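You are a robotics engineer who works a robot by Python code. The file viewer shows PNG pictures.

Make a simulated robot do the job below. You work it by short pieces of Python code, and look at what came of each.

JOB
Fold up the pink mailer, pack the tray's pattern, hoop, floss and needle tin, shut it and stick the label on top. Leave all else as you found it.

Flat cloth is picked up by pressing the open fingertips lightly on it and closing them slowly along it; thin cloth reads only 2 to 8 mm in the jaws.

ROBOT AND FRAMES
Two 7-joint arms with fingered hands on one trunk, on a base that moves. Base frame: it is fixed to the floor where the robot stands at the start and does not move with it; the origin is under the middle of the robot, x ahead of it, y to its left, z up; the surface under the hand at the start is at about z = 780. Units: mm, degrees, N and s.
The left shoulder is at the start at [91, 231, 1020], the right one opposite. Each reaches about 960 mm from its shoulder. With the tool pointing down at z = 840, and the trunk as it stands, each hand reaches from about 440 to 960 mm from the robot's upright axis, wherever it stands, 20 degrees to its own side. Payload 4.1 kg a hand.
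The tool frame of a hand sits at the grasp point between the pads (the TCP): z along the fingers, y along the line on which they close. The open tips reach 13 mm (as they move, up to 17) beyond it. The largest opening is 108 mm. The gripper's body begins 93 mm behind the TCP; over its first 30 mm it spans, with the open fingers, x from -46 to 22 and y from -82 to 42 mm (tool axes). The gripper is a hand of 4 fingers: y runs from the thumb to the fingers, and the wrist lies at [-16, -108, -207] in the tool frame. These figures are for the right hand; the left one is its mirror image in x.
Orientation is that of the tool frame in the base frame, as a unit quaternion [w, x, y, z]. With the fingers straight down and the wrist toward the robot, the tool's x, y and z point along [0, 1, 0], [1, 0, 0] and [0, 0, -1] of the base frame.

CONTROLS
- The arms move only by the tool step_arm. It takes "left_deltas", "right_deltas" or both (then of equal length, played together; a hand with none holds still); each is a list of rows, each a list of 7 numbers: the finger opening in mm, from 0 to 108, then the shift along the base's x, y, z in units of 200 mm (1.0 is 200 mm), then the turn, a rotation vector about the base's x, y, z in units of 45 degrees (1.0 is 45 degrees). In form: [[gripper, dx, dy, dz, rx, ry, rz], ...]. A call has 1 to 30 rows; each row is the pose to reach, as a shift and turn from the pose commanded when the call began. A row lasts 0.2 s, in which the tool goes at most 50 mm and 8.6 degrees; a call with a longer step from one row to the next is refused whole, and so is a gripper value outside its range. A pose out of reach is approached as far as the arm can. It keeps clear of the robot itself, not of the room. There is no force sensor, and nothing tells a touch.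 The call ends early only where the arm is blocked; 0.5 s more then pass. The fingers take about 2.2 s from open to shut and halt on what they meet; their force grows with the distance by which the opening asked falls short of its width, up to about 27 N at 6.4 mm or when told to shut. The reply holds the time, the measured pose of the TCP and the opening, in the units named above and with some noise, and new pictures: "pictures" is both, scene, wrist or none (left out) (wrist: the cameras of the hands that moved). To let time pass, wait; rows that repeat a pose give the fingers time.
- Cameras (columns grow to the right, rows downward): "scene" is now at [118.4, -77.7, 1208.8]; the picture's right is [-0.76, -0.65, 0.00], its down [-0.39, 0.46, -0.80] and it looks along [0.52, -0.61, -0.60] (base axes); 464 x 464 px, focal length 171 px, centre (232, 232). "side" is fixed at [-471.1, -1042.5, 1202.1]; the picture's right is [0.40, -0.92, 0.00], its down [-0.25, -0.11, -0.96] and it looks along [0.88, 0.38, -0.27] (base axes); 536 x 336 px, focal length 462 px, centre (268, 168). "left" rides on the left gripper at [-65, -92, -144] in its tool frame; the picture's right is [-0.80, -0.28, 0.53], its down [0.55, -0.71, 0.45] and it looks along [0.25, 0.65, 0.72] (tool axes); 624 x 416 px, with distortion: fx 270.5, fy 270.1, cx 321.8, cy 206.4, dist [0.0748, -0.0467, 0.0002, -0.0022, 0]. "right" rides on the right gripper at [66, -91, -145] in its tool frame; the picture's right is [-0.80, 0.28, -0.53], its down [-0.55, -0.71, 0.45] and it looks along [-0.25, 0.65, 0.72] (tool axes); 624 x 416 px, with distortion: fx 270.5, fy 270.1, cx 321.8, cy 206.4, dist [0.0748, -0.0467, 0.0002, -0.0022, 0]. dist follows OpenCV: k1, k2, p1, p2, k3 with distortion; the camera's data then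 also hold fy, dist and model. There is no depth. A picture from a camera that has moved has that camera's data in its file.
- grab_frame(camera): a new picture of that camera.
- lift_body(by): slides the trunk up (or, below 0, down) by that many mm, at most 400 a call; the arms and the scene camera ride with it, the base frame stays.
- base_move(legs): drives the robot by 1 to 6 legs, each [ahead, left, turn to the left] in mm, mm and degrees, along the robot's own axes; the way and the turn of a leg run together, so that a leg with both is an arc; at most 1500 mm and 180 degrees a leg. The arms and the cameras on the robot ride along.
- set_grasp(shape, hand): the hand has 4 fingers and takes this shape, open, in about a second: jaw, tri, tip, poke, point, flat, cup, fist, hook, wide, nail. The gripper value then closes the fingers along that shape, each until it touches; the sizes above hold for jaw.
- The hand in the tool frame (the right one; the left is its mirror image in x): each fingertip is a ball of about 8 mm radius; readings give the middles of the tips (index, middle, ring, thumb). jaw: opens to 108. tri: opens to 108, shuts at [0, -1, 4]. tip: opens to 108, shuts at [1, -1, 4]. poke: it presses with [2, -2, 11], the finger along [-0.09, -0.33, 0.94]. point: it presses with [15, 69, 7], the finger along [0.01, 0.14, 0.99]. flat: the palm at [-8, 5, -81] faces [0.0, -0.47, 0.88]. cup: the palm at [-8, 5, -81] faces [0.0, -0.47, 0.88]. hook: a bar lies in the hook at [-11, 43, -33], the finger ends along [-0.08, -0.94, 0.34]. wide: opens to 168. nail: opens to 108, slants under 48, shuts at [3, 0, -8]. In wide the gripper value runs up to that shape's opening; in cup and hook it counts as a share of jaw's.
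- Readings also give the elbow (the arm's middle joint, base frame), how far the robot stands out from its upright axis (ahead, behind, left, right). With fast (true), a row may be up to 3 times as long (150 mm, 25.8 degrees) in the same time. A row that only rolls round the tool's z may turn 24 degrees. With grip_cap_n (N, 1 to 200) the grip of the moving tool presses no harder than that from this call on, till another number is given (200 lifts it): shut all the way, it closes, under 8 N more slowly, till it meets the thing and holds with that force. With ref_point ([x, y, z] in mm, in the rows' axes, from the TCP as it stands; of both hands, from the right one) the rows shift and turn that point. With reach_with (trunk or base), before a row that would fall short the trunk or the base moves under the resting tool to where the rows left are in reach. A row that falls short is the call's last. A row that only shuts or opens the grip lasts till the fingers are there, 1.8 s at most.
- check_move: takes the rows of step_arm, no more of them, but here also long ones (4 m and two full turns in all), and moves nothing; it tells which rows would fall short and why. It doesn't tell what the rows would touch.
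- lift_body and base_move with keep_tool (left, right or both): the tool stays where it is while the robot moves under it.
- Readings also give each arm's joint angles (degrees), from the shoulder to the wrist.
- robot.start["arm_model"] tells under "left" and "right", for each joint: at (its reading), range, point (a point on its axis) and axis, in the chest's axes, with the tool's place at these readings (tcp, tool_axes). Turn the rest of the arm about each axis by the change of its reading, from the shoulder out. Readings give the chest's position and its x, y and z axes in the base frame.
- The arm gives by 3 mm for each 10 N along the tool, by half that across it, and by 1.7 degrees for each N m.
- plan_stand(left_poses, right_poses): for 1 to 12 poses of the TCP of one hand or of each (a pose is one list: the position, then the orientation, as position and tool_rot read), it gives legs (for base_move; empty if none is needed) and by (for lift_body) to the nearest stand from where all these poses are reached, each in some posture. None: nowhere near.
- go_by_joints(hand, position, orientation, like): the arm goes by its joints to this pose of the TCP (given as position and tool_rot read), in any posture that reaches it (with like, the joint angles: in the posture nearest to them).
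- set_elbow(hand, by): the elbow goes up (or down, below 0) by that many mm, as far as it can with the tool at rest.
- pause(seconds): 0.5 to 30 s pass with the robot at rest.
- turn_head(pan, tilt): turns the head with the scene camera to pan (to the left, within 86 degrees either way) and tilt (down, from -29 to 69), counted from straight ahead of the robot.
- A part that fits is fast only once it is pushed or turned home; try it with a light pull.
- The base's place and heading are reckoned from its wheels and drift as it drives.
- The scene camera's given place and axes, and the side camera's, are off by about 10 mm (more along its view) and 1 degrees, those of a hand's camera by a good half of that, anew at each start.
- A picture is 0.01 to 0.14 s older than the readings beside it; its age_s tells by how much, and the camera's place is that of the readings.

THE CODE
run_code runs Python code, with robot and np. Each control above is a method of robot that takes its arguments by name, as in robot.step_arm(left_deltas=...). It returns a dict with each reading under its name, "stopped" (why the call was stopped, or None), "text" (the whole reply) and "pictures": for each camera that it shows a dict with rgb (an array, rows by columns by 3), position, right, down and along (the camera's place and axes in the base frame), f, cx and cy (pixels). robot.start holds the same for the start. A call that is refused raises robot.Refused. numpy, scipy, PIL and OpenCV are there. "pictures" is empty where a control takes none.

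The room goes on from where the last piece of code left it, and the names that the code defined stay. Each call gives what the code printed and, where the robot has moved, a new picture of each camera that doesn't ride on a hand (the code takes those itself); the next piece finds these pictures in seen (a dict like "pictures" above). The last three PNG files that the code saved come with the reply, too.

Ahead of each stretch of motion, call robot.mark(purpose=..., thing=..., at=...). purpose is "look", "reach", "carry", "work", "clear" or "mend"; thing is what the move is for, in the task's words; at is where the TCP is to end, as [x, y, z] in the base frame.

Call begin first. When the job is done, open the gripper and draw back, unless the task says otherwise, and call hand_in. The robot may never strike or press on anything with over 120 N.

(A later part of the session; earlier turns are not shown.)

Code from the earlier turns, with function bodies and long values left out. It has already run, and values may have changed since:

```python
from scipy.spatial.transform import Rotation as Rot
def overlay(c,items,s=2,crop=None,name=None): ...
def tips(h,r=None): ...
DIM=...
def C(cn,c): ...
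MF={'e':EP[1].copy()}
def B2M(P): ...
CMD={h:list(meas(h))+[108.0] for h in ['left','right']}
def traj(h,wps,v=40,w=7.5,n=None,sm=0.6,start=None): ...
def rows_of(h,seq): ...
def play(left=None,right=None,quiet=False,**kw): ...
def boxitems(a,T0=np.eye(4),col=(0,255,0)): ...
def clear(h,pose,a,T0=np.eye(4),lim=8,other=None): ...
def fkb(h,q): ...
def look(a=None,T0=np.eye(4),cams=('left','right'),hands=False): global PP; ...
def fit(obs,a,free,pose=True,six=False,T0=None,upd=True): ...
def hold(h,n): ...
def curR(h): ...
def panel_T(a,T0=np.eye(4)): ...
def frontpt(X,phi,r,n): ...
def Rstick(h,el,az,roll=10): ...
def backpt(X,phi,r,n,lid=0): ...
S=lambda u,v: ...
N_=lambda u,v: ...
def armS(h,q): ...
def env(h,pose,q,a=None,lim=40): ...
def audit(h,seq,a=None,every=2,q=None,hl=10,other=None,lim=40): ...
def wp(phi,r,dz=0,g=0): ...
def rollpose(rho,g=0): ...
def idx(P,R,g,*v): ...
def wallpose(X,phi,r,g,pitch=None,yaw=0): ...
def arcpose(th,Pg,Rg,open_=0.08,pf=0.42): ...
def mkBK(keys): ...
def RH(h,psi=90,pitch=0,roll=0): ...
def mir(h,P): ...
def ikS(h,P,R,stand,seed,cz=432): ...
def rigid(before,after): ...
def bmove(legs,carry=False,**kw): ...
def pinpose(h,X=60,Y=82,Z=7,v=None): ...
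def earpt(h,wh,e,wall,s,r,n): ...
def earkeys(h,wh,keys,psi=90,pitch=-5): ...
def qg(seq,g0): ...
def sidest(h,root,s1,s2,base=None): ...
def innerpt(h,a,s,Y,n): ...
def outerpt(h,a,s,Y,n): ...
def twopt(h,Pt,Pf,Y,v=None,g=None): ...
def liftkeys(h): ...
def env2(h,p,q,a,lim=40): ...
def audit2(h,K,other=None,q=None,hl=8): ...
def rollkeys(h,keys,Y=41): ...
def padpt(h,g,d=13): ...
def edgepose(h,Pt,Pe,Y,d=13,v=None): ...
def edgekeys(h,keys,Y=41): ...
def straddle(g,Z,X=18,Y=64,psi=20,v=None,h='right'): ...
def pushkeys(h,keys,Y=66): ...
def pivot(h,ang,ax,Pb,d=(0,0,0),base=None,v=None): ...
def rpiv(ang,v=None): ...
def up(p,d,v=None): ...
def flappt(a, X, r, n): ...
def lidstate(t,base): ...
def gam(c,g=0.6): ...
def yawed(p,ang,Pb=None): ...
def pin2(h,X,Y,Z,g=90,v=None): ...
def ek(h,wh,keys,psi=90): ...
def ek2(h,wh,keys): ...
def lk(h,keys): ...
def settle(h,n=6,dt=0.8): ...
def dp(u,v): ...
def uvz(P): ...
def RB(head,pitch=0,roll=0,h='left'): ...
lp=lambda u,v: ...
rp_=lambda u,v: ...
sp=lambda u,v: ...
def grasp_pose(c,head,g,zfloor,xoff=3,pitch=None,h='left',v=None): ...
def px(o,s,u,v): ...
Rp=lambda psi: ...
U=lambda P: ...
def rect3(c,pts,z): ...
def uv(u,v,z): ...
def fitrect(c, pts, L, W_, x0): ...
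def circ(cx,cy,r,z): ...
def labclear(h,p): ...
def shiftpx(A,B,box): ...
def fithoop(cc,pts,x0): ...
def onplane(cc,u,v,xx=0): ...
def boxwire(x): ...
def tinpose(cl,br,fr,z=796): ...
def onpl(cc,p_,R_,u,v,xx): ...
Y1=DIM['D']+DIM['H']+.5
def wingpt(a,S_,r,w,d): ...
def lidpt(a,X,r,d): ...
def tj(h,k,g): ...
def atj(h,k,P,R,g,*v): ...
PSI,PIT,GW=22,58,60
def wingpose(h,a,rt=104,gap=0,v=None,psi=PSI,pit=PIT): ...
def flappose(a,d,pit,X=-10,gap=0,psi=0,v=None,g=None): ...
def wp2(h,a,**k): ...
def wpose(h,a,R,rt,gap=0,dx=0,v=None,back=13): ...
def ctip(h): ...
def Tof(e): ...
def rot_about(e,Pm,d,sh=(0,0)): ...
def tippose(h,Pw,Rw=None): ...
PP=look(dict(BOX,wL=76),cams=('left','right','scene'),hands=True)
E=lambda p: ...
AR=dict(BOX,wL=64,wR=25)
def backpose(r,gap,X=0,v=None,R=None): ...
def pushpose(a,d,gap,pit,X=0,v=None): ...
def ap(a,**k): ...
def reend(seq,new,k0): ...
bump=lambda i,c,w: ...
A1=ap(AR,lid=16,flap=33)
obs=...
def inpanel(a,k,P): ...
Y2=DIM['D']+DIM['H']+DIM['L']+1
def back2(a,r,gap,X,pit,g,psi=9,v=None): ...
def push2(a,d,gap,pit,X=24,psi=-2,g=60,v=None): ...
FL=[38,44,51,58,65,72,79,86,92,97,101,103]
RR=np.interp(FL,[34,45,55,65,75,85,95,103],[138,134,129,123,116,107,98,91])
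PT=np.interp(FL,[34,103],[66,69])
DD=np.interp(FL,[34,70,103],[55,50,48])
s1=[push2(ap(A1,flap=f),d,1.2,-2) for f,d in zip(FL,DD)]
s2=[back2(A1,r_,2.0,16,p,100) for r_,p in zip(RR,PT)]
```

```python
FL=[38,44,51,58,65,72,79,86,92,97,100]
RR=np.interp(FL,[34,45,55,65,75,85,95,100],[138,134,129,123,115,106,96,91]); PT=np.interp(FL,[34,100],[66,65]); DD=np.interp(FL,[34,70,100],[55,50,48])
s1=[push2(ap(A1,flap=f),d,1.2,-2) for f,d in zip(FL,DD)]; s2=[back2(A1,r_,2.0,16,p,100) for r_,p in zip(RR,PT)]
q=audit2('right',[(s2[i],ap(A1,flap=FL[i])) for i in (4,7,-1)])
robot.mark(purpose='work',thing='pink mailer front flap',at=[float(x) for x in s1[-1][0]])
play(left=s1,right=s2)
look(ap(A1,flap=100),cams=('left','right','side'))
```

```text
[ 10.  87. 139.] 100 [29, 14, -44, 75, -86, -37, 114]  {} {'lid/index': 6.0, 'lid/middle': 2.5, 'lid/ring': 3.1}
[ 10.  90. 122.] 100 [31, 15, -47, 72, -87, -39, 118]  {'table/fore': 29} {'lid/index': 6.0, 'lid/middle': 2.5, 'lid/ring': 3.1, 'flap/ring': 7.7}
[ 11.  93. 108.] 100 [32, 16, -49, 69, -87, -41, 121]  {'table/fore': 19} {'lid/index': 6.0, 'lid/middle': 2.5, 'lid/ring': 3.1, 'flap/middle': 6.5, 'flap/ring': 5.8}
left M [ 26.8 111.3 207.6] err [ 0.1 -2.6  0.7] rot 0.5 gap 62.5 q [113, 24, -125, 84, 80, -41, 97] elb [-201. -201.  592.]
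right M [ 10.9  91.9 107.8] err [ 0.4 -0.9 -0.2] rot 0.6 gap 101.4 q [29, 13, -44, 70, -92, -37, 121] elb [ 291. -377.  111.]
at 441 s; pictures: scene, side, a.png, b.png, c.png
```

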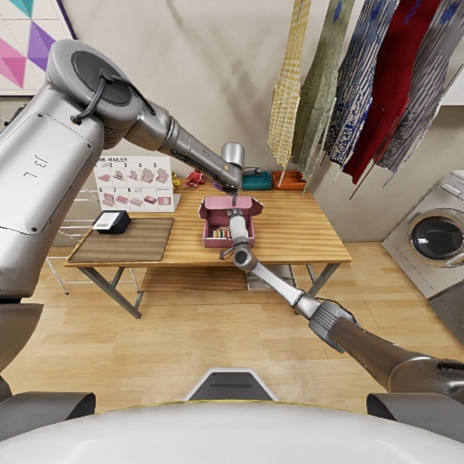

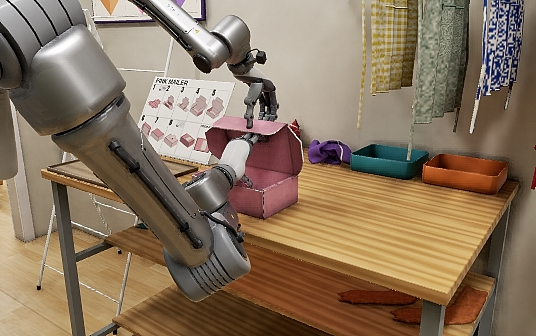

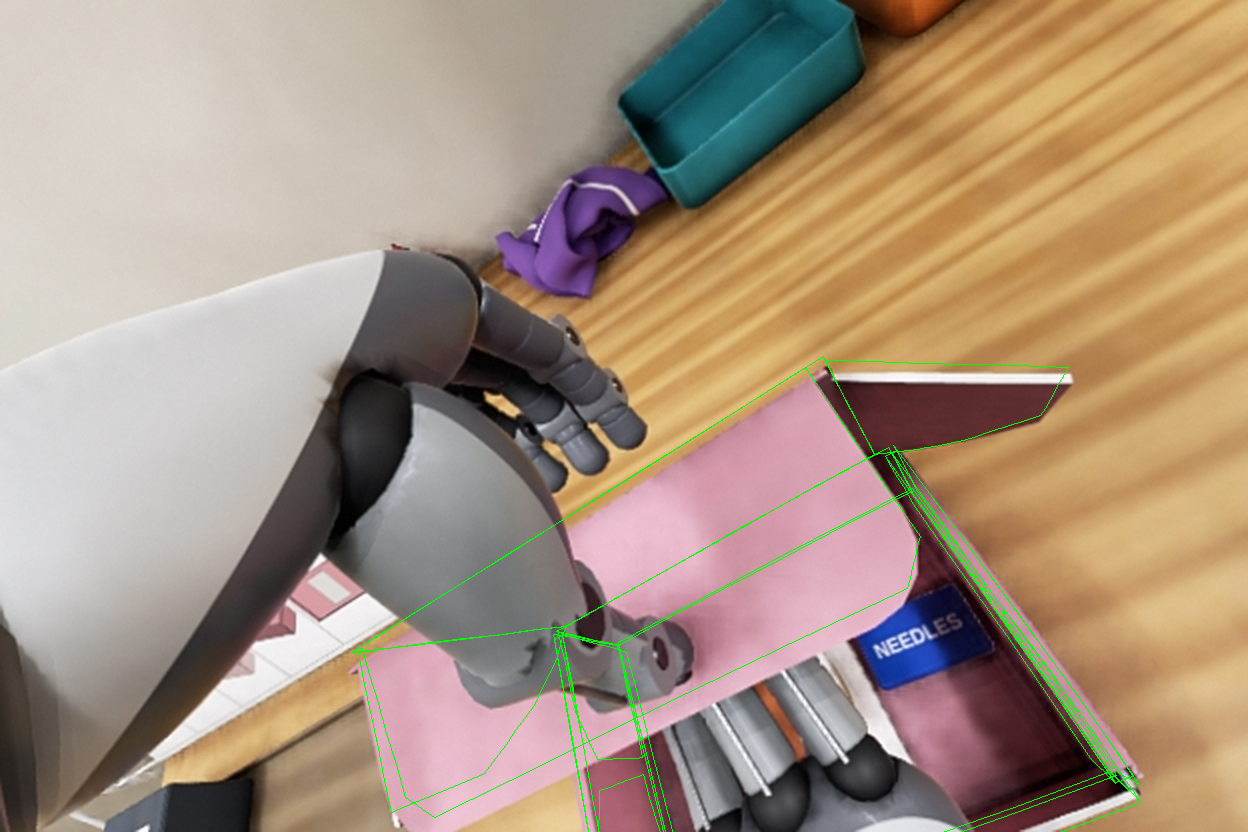

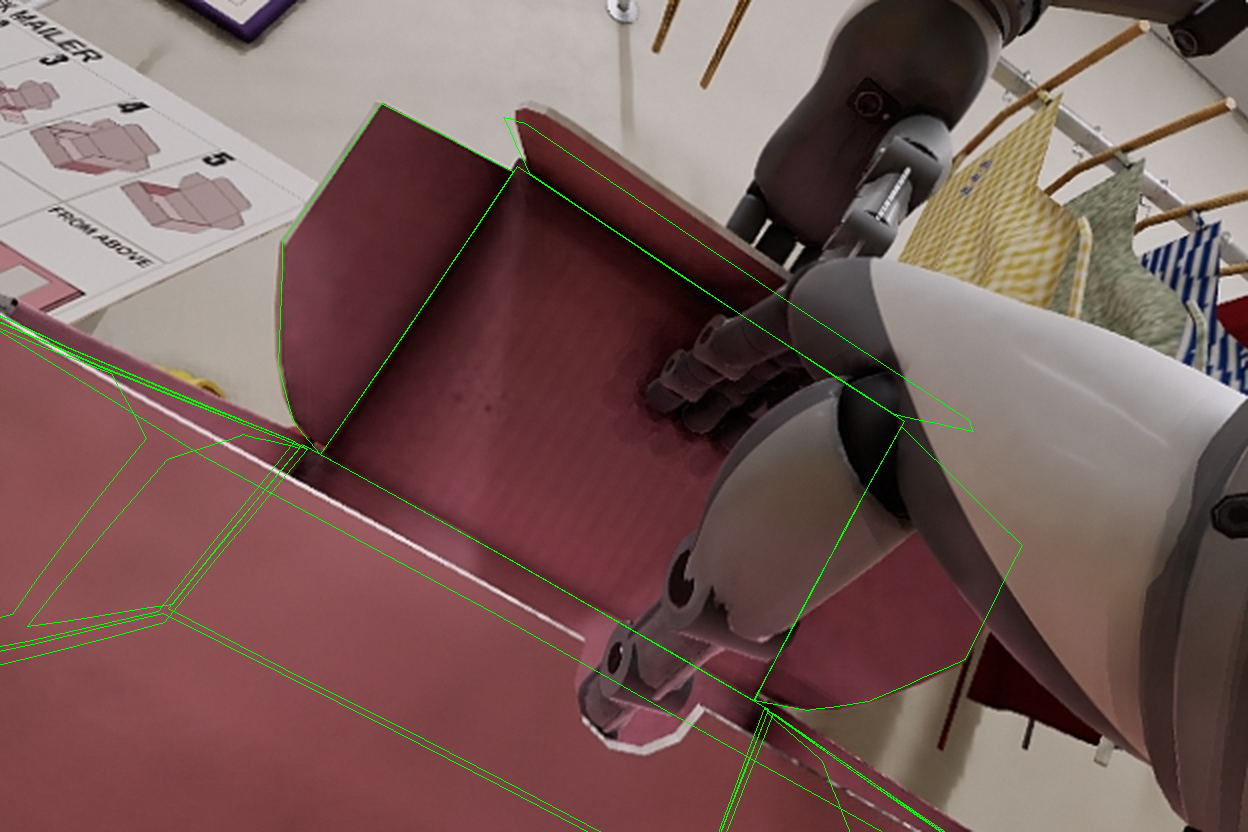

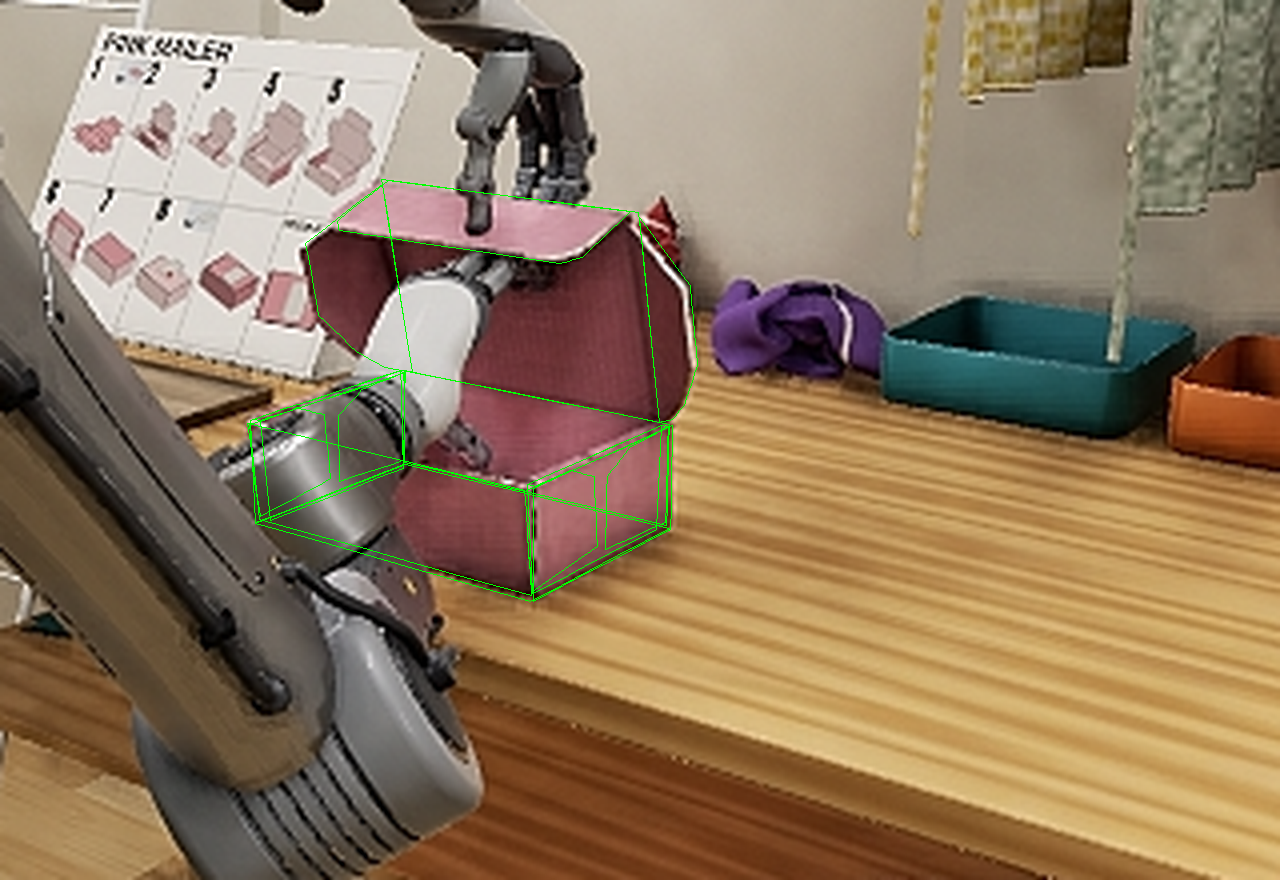

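```python
def vpose(h,a,R,r,w,gap=0,dz=0,dx=0,v=None):
    S_='R' if h=='right' else 'L'
    return atj(h,'index',wingpt(a,S_,r,w,8.2+gap)+[dx,0,dz],R,GW,*([v] if v else []))
A2=ap(A1,lid=13,flap=49,wL=65,wR=30)
for psi,pit,rol in [(20,5,22),(20,15,22),(30,15,15)]:
    print('-----',psi,pit,rol)
    RL=RH('left',psi,pit,rol); RRr=RH('right',psi,pit,rol)
    st=[(13,65,30,44,48),(13,85,62,41,44),(13,103,97,39,39),(35,103,97,39,39),(57,103,97,39,39)]
    KL=[(vpose('left',ap(A2,lid=t,wL=l,wR=r_),RL,100,wl),ap(A2,lid=t,wL=l,wR=r_)) for t,l,r_,wl,wr in st]
    KR=[(vpose('right',ap(A2,lid=t,wL=l,wR=r_),RRr,100,wr),ap(A2,lid=t,wL=l,wR=r_)) for t,l,r_,wl,wr in st]
    audit2('left',KL,hl=10,other=KR[-1][0]); audit2('right',KR,hl=10,q=[70,40,-70,95,20,-50,70])
```

```text
----- 20 5 22
[-153.   63.  160.] 60 [90, 60, -118, 97, 35, -4, 98]  {} {'wL/index': -1.0}
[-139.   59.  159.] 60 [88, 60, -113, 100, 42, -9, 90]  {} {'wL/index': -0.7}
[-126.   59.  159.] 60 [84, 60, -107, 101, 48, -14, 83]  {} {'wL/index': -0.3}
[-126.   30.  130.] 60 [73, 61, -96, 105, 43, -20, 80]  {} {'lid/index': 9.5, 'wL/index': -0.2}
[-126.   14.   92.] 60 [64, 60, -89, 106, 38, -23, 79]  {} {'lid/index': 4.1, 'wL/index': -0.1, 'sL/middle': 7.2, 's1L/middle': 7.2}
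[172.  83. 164.] 60 [68, 58, -76, 95, 76, -31, 42]  {} {'wR/index': -1.1}
[155.  65. 160.] 60 [66, 57, -75, 99, 68, -32, 49]  {} {'wR/index': -1.0}
[130.  60. 159.] 60 [64, 55, -73, 100, 63, -35, 53]  {} {'wR/index': -0.5}
[130.  30. 130.] 60 [59, 56, -71, 105, 55, -35, 57]  {} {'wR/index': -0.4}
[130.  14.  93.] 60 [53, 54, -70, 105, 49, -34, 59]  {} {'lid/index': 7.9, 'wR/index': -0.3, 'sR/middle': 9.2, 's1R/middle': 9.1}
----- 20 15 22
[-152.   64.  153.] 60 [73, 63, -99, 96, 6, -7, 111]  {} {'wL/index': -1.0}
[-138.   60.  152.] 60 [71, 63, -97, 99, 13, -11, 104]  {} {'wL/index': -0.8}
[-126.   60.  152.] 60 [70, 61, -94, 100, 18, -14, 98]  {} {'wL/index': -0.5}
[-126.   31.  124.] 60 [61, 61, -86, 104, 16, -18, 94]  {} {'wL/index': -0.4}
[-126.   15.   86.] 60 [53, 59, -81, 104, 13, -19, 90]  {} {'lid/index': 8.0, 'wL/index': -0.3, 'sL/middle': 7.4, 's1L/middle': 7.3}
[172.  84. 157.] 60 [62, 59, -77, 97, 55, -19, 55]  {} {'wR/index': -0.9}
[154.  66. 153.] 60 [58, 58, -72, 101, 49, -24, 58]  {} {'wR/index': -1.0}
[130.  61. 152.] 60 [56, 55, -69, 102, 45, -27, 60]  {} {'wR/index': -0.6}
[130.  31. 124.] 60 [50, 55, -66, 105, 38, -29, 63]  {} {'wR/index': -0.5}
[130.  15.  86.] 60 [44, 53, -64, 105, 33, -28, 63]  {} {'wR/index': -0.5, 'sR/middle': 9.2, 's1R/middle': 9.2}
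----- 30 15 15
[-158.   68.  154.] 60 [78, 63, -106, 93, 9, -1, 102]  {} {'wL/index': -0.7}
[-143.   64.  153.] 60 [78, 62, -105, 96, 14, -4, 98]  {} {'wL/index': -0.5}
[-131.   64.  153.] 60 [78, 61, -103, 97, 18, -7, 93]  {} {'wL/index': -0.2}
[-131.   35.  125.] 60 [69, 62, -96, 102, 17, -12, 88]  {} {'wL/index': -0.1}
[-131.   18.   87.] 60 [61, 60, -90, 102, 16, -14, 84]  {} {'lid/index': 4.2, 'wL/index': 0.0, 'sL/middle': 9.2, 's1L/middle': 9.1}
[177.  88. 158.] 60 [72, 60, -88, 96, 70, -14, 37]  {} {'wR/index': -0.8}
[159.  70. 154.] 60 [67, 59, -81, 99, 60, -19, 44]  {} {'wR/index': -0.7}
[135.  65. 153.] 60 [64, 57, -77, 100, 55, -23, 47]  {} {'wR/index': -0.3}
[135.  35. 125.] 60 [57, 57, -73, 104, 46, -25, 50]  {} {'wR/index': -0.3}
[135.  19.  87.] 60 [50, 55, -71, 104, 41, -25, 51]  {} {'lid/index': 7.6, 'wR/index': -0.2}
at 441 s; pictures: none, as the robot has not moved
```

```python
RVL=RH('left',8,10,25); RVR=RH('right',15,12,23)
st=[(13,65,30,44,48),(13,85,62,41,44),(13,103,97,39,39),(35,103,97,39,39),(57,103,97,39,39)]
KL=[(vpose('left',ap(A2,lid=t,wL=l,wR=r_),RVL,100,wl),ap(A2,lid=t,wL=l,wR=r_)) for t,l,r_,wl,wr in st]
KR=[(vpose('right',ap(A2,lid=t,wL=l,wR=r_),RVR,100,wr),ap(A2,lid=t,wL=l,wR=r_)) for t,l,r_,wl,wr in st]
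audit2('left',KL,hl=12,other=KR[-1][0]); audit2('right',KR,hl=12,q=[70,40,-70,95,20,-50,70])
ix=lambda h,P,R,g=60,*v: atj(h,'index',P,R,g,*v)
WL=[push2(ap(A1,flap=85),49,1.2,-2,v=22),push2(ap(A1,flap=65),50,1.5,-2,v=22),push2(ap(A1,flap=45),50,6,-2,X=18,v=22),push2(ap(A1,flap=33),52,12,0,X=-25,psi=0,v=36),
    ix('left',[-105,172,268],RH('left',4,4,10)),ix('left',[-152,135,240],RH('left',7,8,20)),ix('left',[-156,104,190],RVL,60,30)]
WR=[ix('right',[0,105,165],RH('right',9,65),96,18),ix('right',[15,70,180],RH('right',10,62),70,26),ix('right',[90,45,190],RH('right',12,52,6),60,36),ix('right',[165,60,195],RH('right',14,32,16)),ix('right',[186,100,192],RH('right',15,16,22)),ix('right',[182,124,186],RVR,60,26)]
tL=traj('left',WL); tR=traj('right',WR); print(len(tL),len(tR))
N=max(len(tL),len(tR)); tL=traj('left',WL,n=N); tR=traj('right',WR,n=N)
for i,(pl,pr) in enumerate(zip(tL,tR)):
    th=B2M(pl[0]+pl[1]@tj('left','thumb',60)); fl=49
    for f in range(100,48,-1):
        if inpanel(ap(A2,flap=f),'flap',th)[2]>-10.2: fl=f; break
    fl=max(49,min(100,fl)) if i<8 else 49
    fl=[f for f in range(49,101) if inpanel(ap(A2,flap=f),'flap',th)[2]<=-9.5 or f==100][0] if i<8 else 49
    a=ap(A2,flap=fl); b=ap(a,lid=0)
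    print(i,fl,B2M(pl[0]).round(),B2M(pr[0]).round(),{str(k):v for k,v in clear('left',pl,a,lim=10).items()},{str(k):v for k,v in clear('right',pr,a,lim=10,other=pl).items()},'| lid0',{str(k):v for h,p in(('left',pl),('right',pr)) for k,v in clear(h,p,b,lim=6).items()} if i>5 else '')
print(robot.check_move(left_deltas=rows_of('left',tL),right_deltas=rows_of('right',tR))['text'][:200])
```

```text
[-146.   60.  156.] 60 [76, 63, -101, 102, 14, -20, 116]  {} {'wL/index': -1.1}
[-131.   56.  155.] 60 [71, 62, -94, 105, 21, -25, 107]  {} {'wL/index': -0.9}
[-119.   56.  155.] 60 [67, 60, -88, 105, 25, -28, 101]  {} {'wL/index': -0.6}
[-119.   27.  126.] 60 [58, 60, -81, 109, 20, -32, 99]  {} {'wL/index': -0.5}
[-119.   10.   89.] 60 [50, 57, -76, 108, 16, -34, 96]  {} {'lid/index': 8.7, 'wL/index': -0.4, 'eFL/middle': 10.6, 'sL/middle': 6.7, 's1L/middle': 6.7, 's2L/middle': 10.0}
[169.  82. 159.] 60 [60, 58, -71, 99, 52, -27, 60]  {} {'wR/index': -1.0, 'wR/middle': 11.8}
[152.  64. 155.] 60 [56, 57, -68, 102, 46, -31, 64]  {} {'wR/index': -1.0}
[127.  59. 154.] 60 [55, 54, -66, 103, 43, -34, 66]  {} {'wR/index': -0.6}
[127.  29. 125.] 60 [49, 54, -64, 107, 36, -35, 68]  {} {'wR/index': -0.6}
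[127.  13.  88.] 60 [43, 52, -63, 106, 31, -34, 68]  {} {'lid/index': 11.3, 'wR/index': -0.5, 'sR/middle': 9.1, 's1R/middle': 9.1}
11 13
0 89 [ 27. 114. 215.] [ 12.  85. 113.] {'flap/thumb': -0.5} {'lid/middle': 8.3, 'lid/ring': 8.9, 'OTHER/middle': 4.0, 'OTHER/ring': 7.1} | lid0 
1 70 [ 26. 117. 231.] [ 17.  72. 123.] {'flap/thumb': -0.3} {} | lid0 
2 50 [ 21. 124. 246.] [ 23.  59. 134.] {'flap/thumb': 0.6} {} | lid0 
3 49 [  6. 133. 258.] [ 38.  46. 145.] {} {} | lid0 
4 49 [-21. 139. 265.] [ 67.  35. 153.] {} {} | lid0 
5 49 [-53. 139. 267.] [ 99.  26. 160.] {} {} | lid0 
6 49 [-86. 137. 267.] [126.  24. 166.] {} {} | lid0 {'flap/thumb': -0.5}
7 49 [-118.  129.  262.] [152.  27. 171.] {} {} | lid0 {}
8 49 [-143.  115.  250.] [175.  32. 175.] {} {} | lid0 {}
9 49 [-161.   99.  233.] [190.  44. 178.] {} {} | lid0 {}
10 49 [-168.   85.  212.] [199.  60. 180.] {} {} | lid0 {}
11 49 [-170.   74.  194.] [202.  78. 180.] {} {} | lid0 {}
12 49 [-171.   68.  183.] [201.  91. 178.] {} {} | lid0 {}
every row is in reach
left fingertips at the last pose, as now bent (base frame): [[618.0, -386.0, 970.0], [625.0, -371.0, 963.0], [632.0, -355.0, 959.0], [550.0, -348.0, 953.0]]
right fingertips at t
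at 441 s; pictures: scene, side
```

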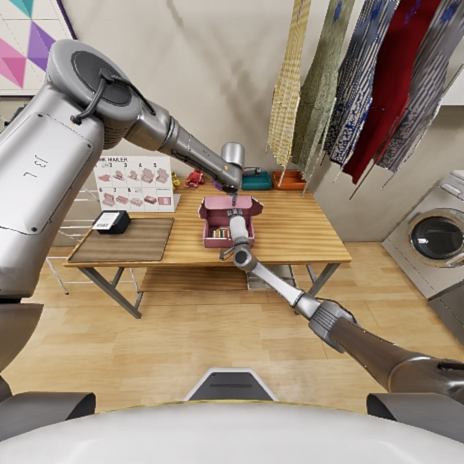

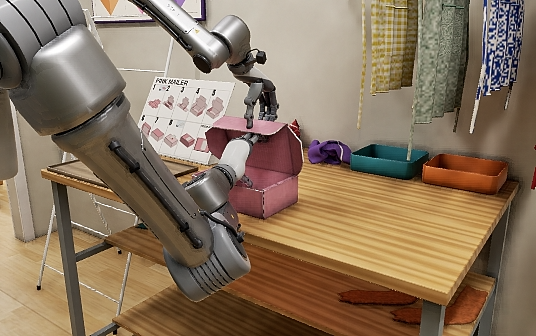

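```python
WL[3]=up(WL[3],[0,0,8],36); WL[4]=up(WL[4],[-5,0,14])
tL=traj('left',WL,n=15); tR=hold('right',2)+traj('right',WR,n=13)
print(max(np.linalg.norm(a[0]-b[0]) for s in (tL,tR) for a,b in zip(s,s[1:])),max(np.degrees(Rot.from_matrix(a[1]@b[1].T).magnitude()) for s in (tL,tR) for a,b in zip(s,s[1:])))
robot.mark(purpose='reach',thing='pink mailer lid wings',at=[float(x) for x in tR[-1][0]])
play(left=tL,right=tR)
look(A2,cams=('left','right','side'))
```

```text
33.74315860114704 7.481907923785156
left M [-171.9   66.7  182.4] err [-1.2 -1.6 -0.9] rot 0.7 gap 59.8 q [78, 67, -100, 105, 25, -19, 106] elb [-505. -294.  466.]
right M [203.3  90.2 177.5] err [ 2.4 -0.4 -0.8] rot 0.2 gap 60.3 q [70, 64, -85, 99, 57, -18, 62] elb [ 519. -307.  425.]
at 445 s; pictures: scene, side, a.png, b.png, c.png
```

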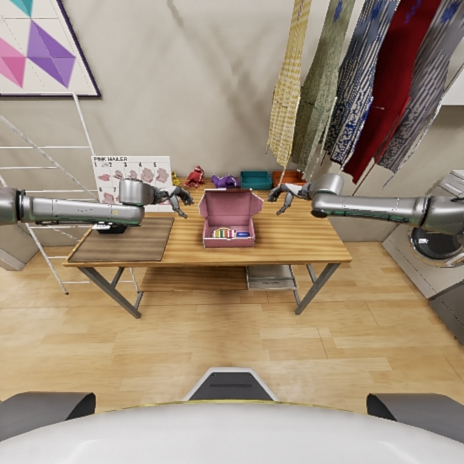

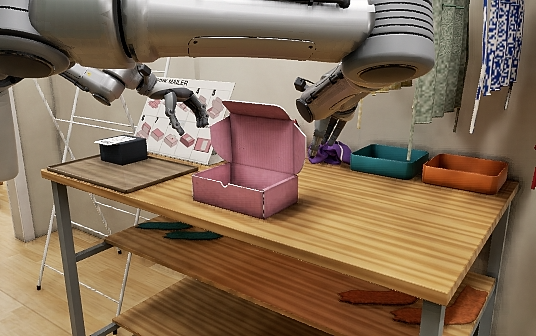

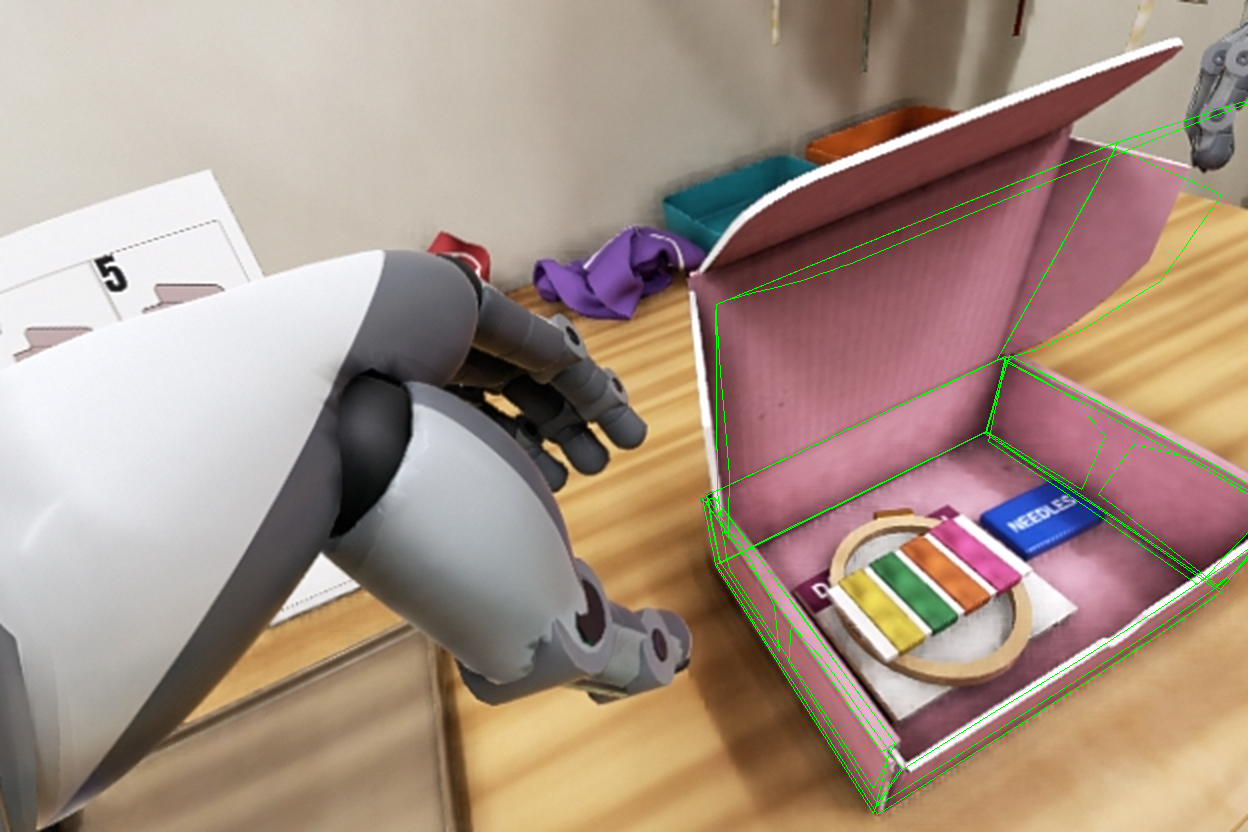

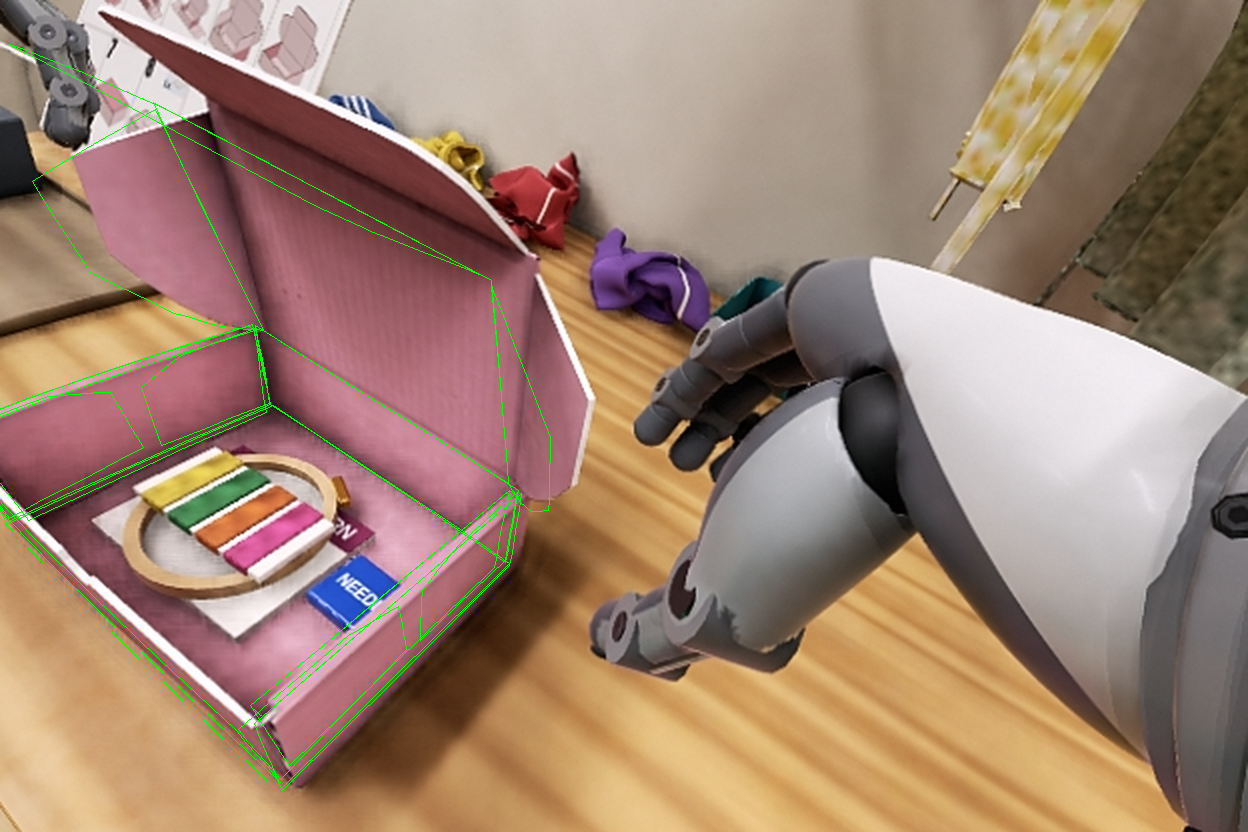

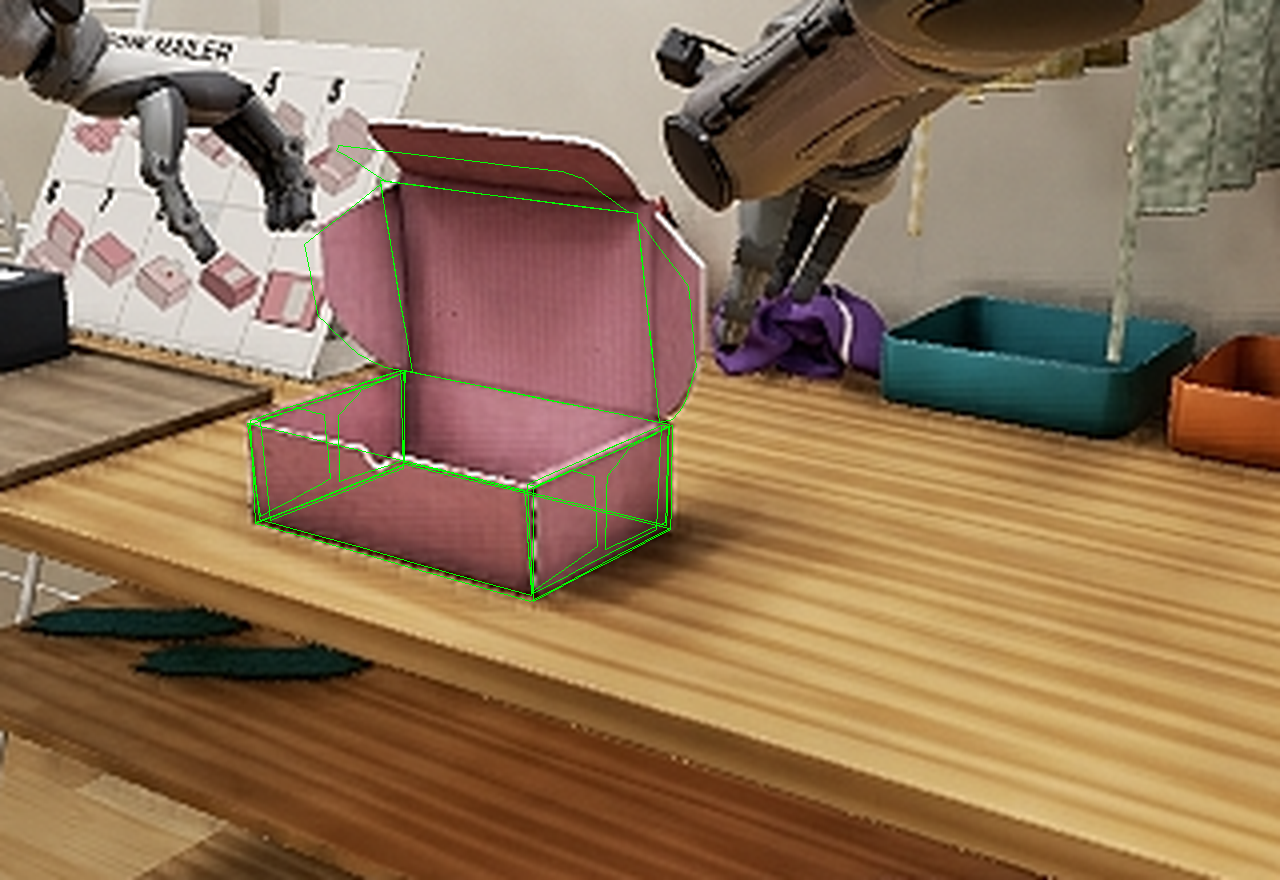

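```python
look(None,cams=('left','right','side'))
```

```text
at 445 s; pictures: a.png, b.png, c.png
```

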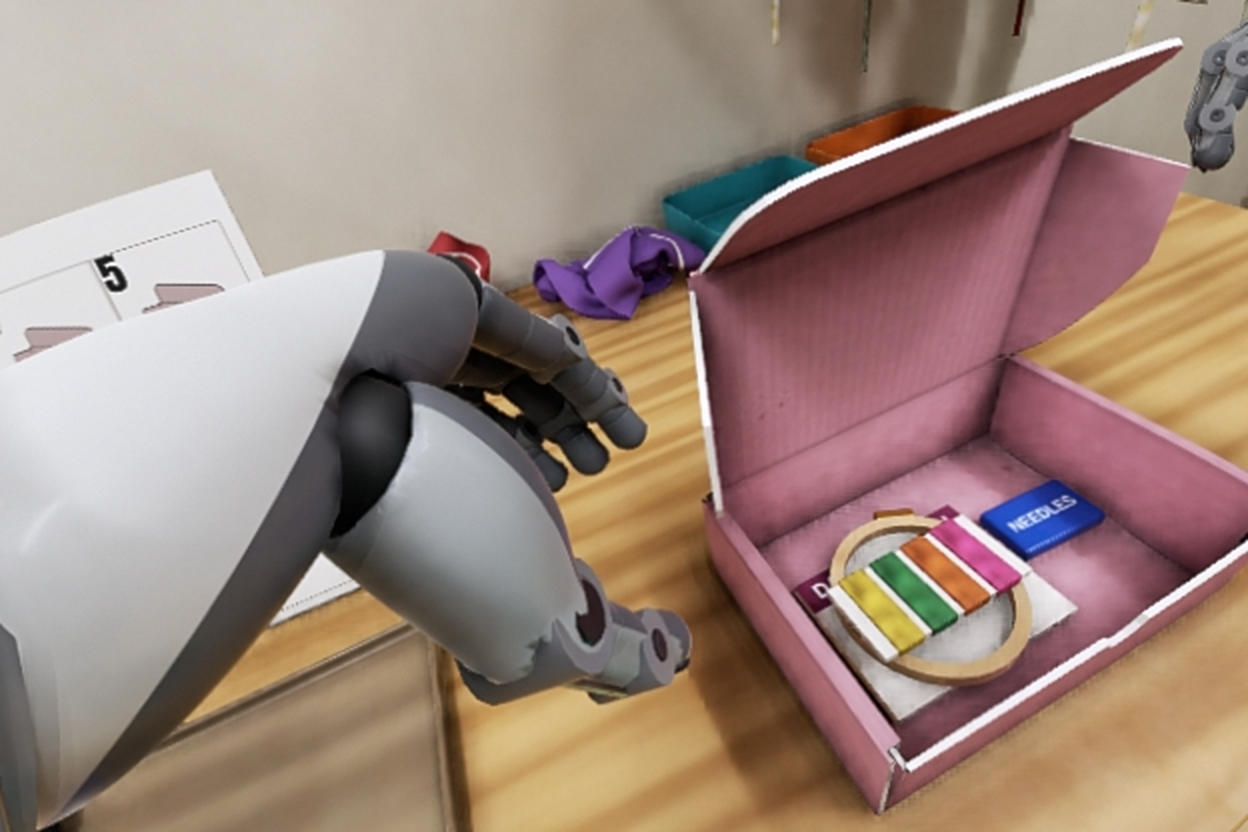

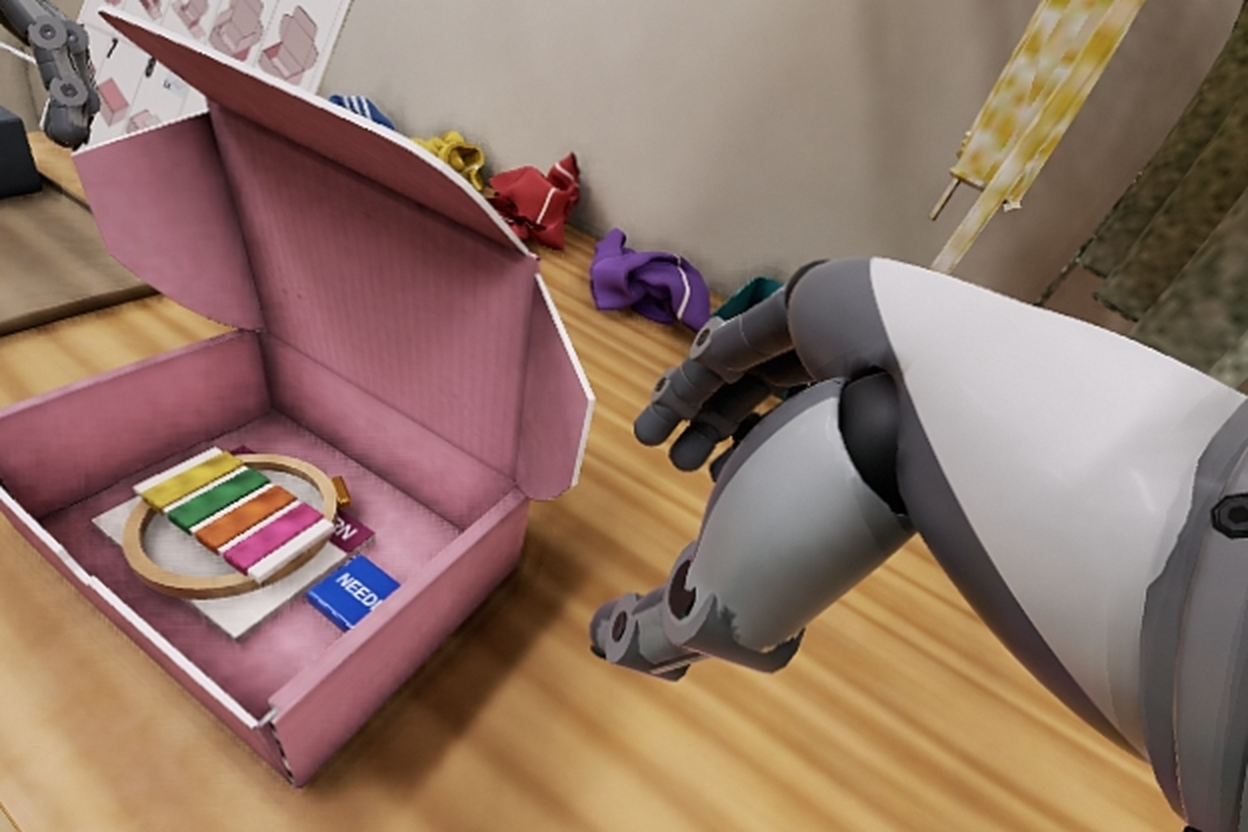

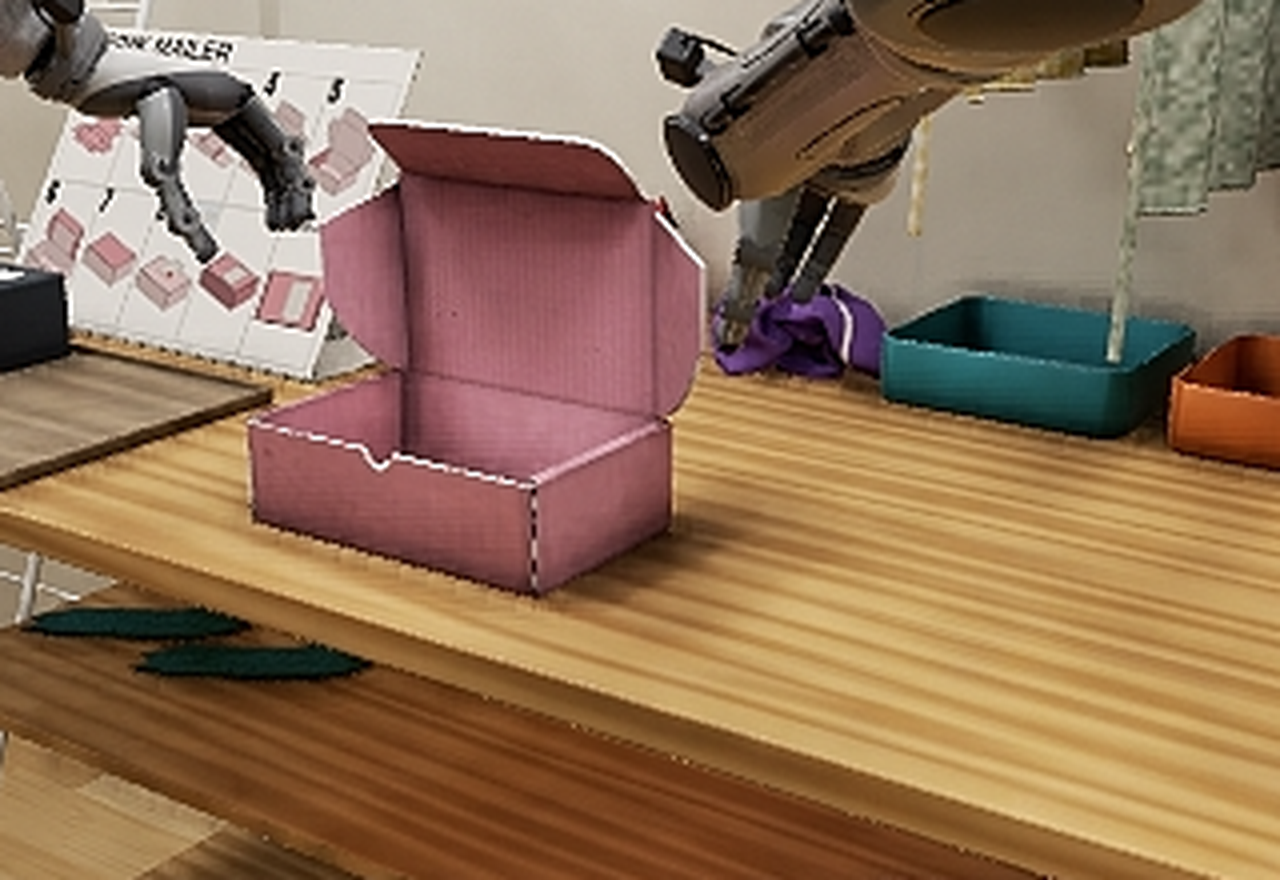

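```python
A3=ap(A2,lid=3,flap=46)
oL=('left',PP['left'],{'LF-':(879,814),'LoF-':(887,751),'Lw3=':(693,293),'Lw2=':(707,425),'Lw1=':(719,510),'Rw2':(1189,166),'Rw1':(1150,260),'Rw3':(1070,138),'Rw0':(1002,354),'Rf1=':(1180,43),'Lf1=':(752,205)},(0,0),2)
oR=('right',PP['right'],{'RF-':(299,788),'RB-':(520,565),'RoF-':(277,718),'Rw3=':(538,277),'Rw2=':(591,398),'Rw1=':(574,484),'Lw2':(74,155),'Lw1':(108,253),'Lw3':(209,113),'Lw0':(260,330),'Lf1=':(99,11),'Rf1=':(452,170)},(0,0),2)
oS=('side',PP['side'],{'RF-':(536,596),'LF-':(252,521),'RB-':(672,527),'Lf1=':(371,124),'Rw2=':(702,266),'Rw1=':(702,344),'Lw2':(321,227)},(130,70),4)
fit([oL,oR,oS],A3,['lid','flap','wL','wR'])
for o in (oL,oR):
    b=dict(A3); fit([o],b,['lid','flap','wL','wR'],upd=False)
for c,nm in zip(['left','right','side'],['a.png','b.png','c.png']):
    overlay(C(c,PP[c]),boxitems(A3),2 if c!='side' else 4,None if c!='side' else (130,70,450,290),nm)
print([B2M(tips(h)[0]).round(1) for h in ('left','right')],[B2M(ctip(h)).round(1) for h in ('left','right')])
```

```text
pose [ 483.8 -520.4  -11.9] shift in M [3.9 2.3] dth 0.8 {'lid': np.float64(3.2), 'flap': np.float64(48.8), 'wL': np.float64(64.7), 'wR': np.float64(31.0)} 
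 rms 2.44 [(('left', 'LF-'), [1.9, -3.3]), (('left', 'Lw3='), [-1.6, -5.0]), (('left', 'Lw2='), [-0.0, -2.5]), (('left', 'Rw2'), [-3.2, 1.0]), (('left', 'Rw1'), [-3.8, 0.9]), (('left', 'Rw3'), [-2.0, -2.8]), (('left', 'Rw0'), [-3.0, 1.4]), (('left', 'Rf1='), [4.4, 0.8]), (('left', 'Lf1='), [8.4, -1.9]), (('right', 'RB-'), [-2.6, -1.4]), (('right', 'Rw3='), [1.7, -4.1]), (('right', 'Lw3'), [-0.4, -4.5]), (('right', 'Lf1='), [-5.1, -1.5]), (('right', 'Rf1='), [-5.7, -1.4])]
pose [ 482.2 -516.9  -12.5] shift in M [-3.1 -2.3] dth -0.6 {'lid': np.float64(3.2), 'flap': np.float64(47.3), 'wL': np.float64(65.9), 'wR': np.float64(30.0)} 
 rms 2.54 [(('left', 'LoF-'), [-0.2, 3.1]), (('left', 'Lw3='), [-2.5, -3.8]), (('left', 'Rw0'), [-1.6, 3.0]), (('left', 'Rf1='), [6.5, 0.2]), (('left', 'Lf1='), [6.0, -2.4])]
pose [ 483.1 -522.1  -11.4] shift in M [ 1.8 -0.3] dth 0.5 {'lid': np.float64(2.4), 'flap': np.float64(50.1), 'wL': np.float64(66.7), 'wR': np.float64(32.7)} 
 rms 1.96 [(('right', 'Rw3='), [3.9, -4.6]), (('right', 'Lw3'), [0.6, -4.4]), (('right', 'Lf1='), [-3.8, -0.8])]
[array([-159.7,  102. ,  188.8]), array([180.9, 119.1, 185.5])] [array([-158.6,  103.9,  190. ]), array([179.7, 119.3, 186. ])]
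at 445 s; pictures: a.png, b.png, c.png
```

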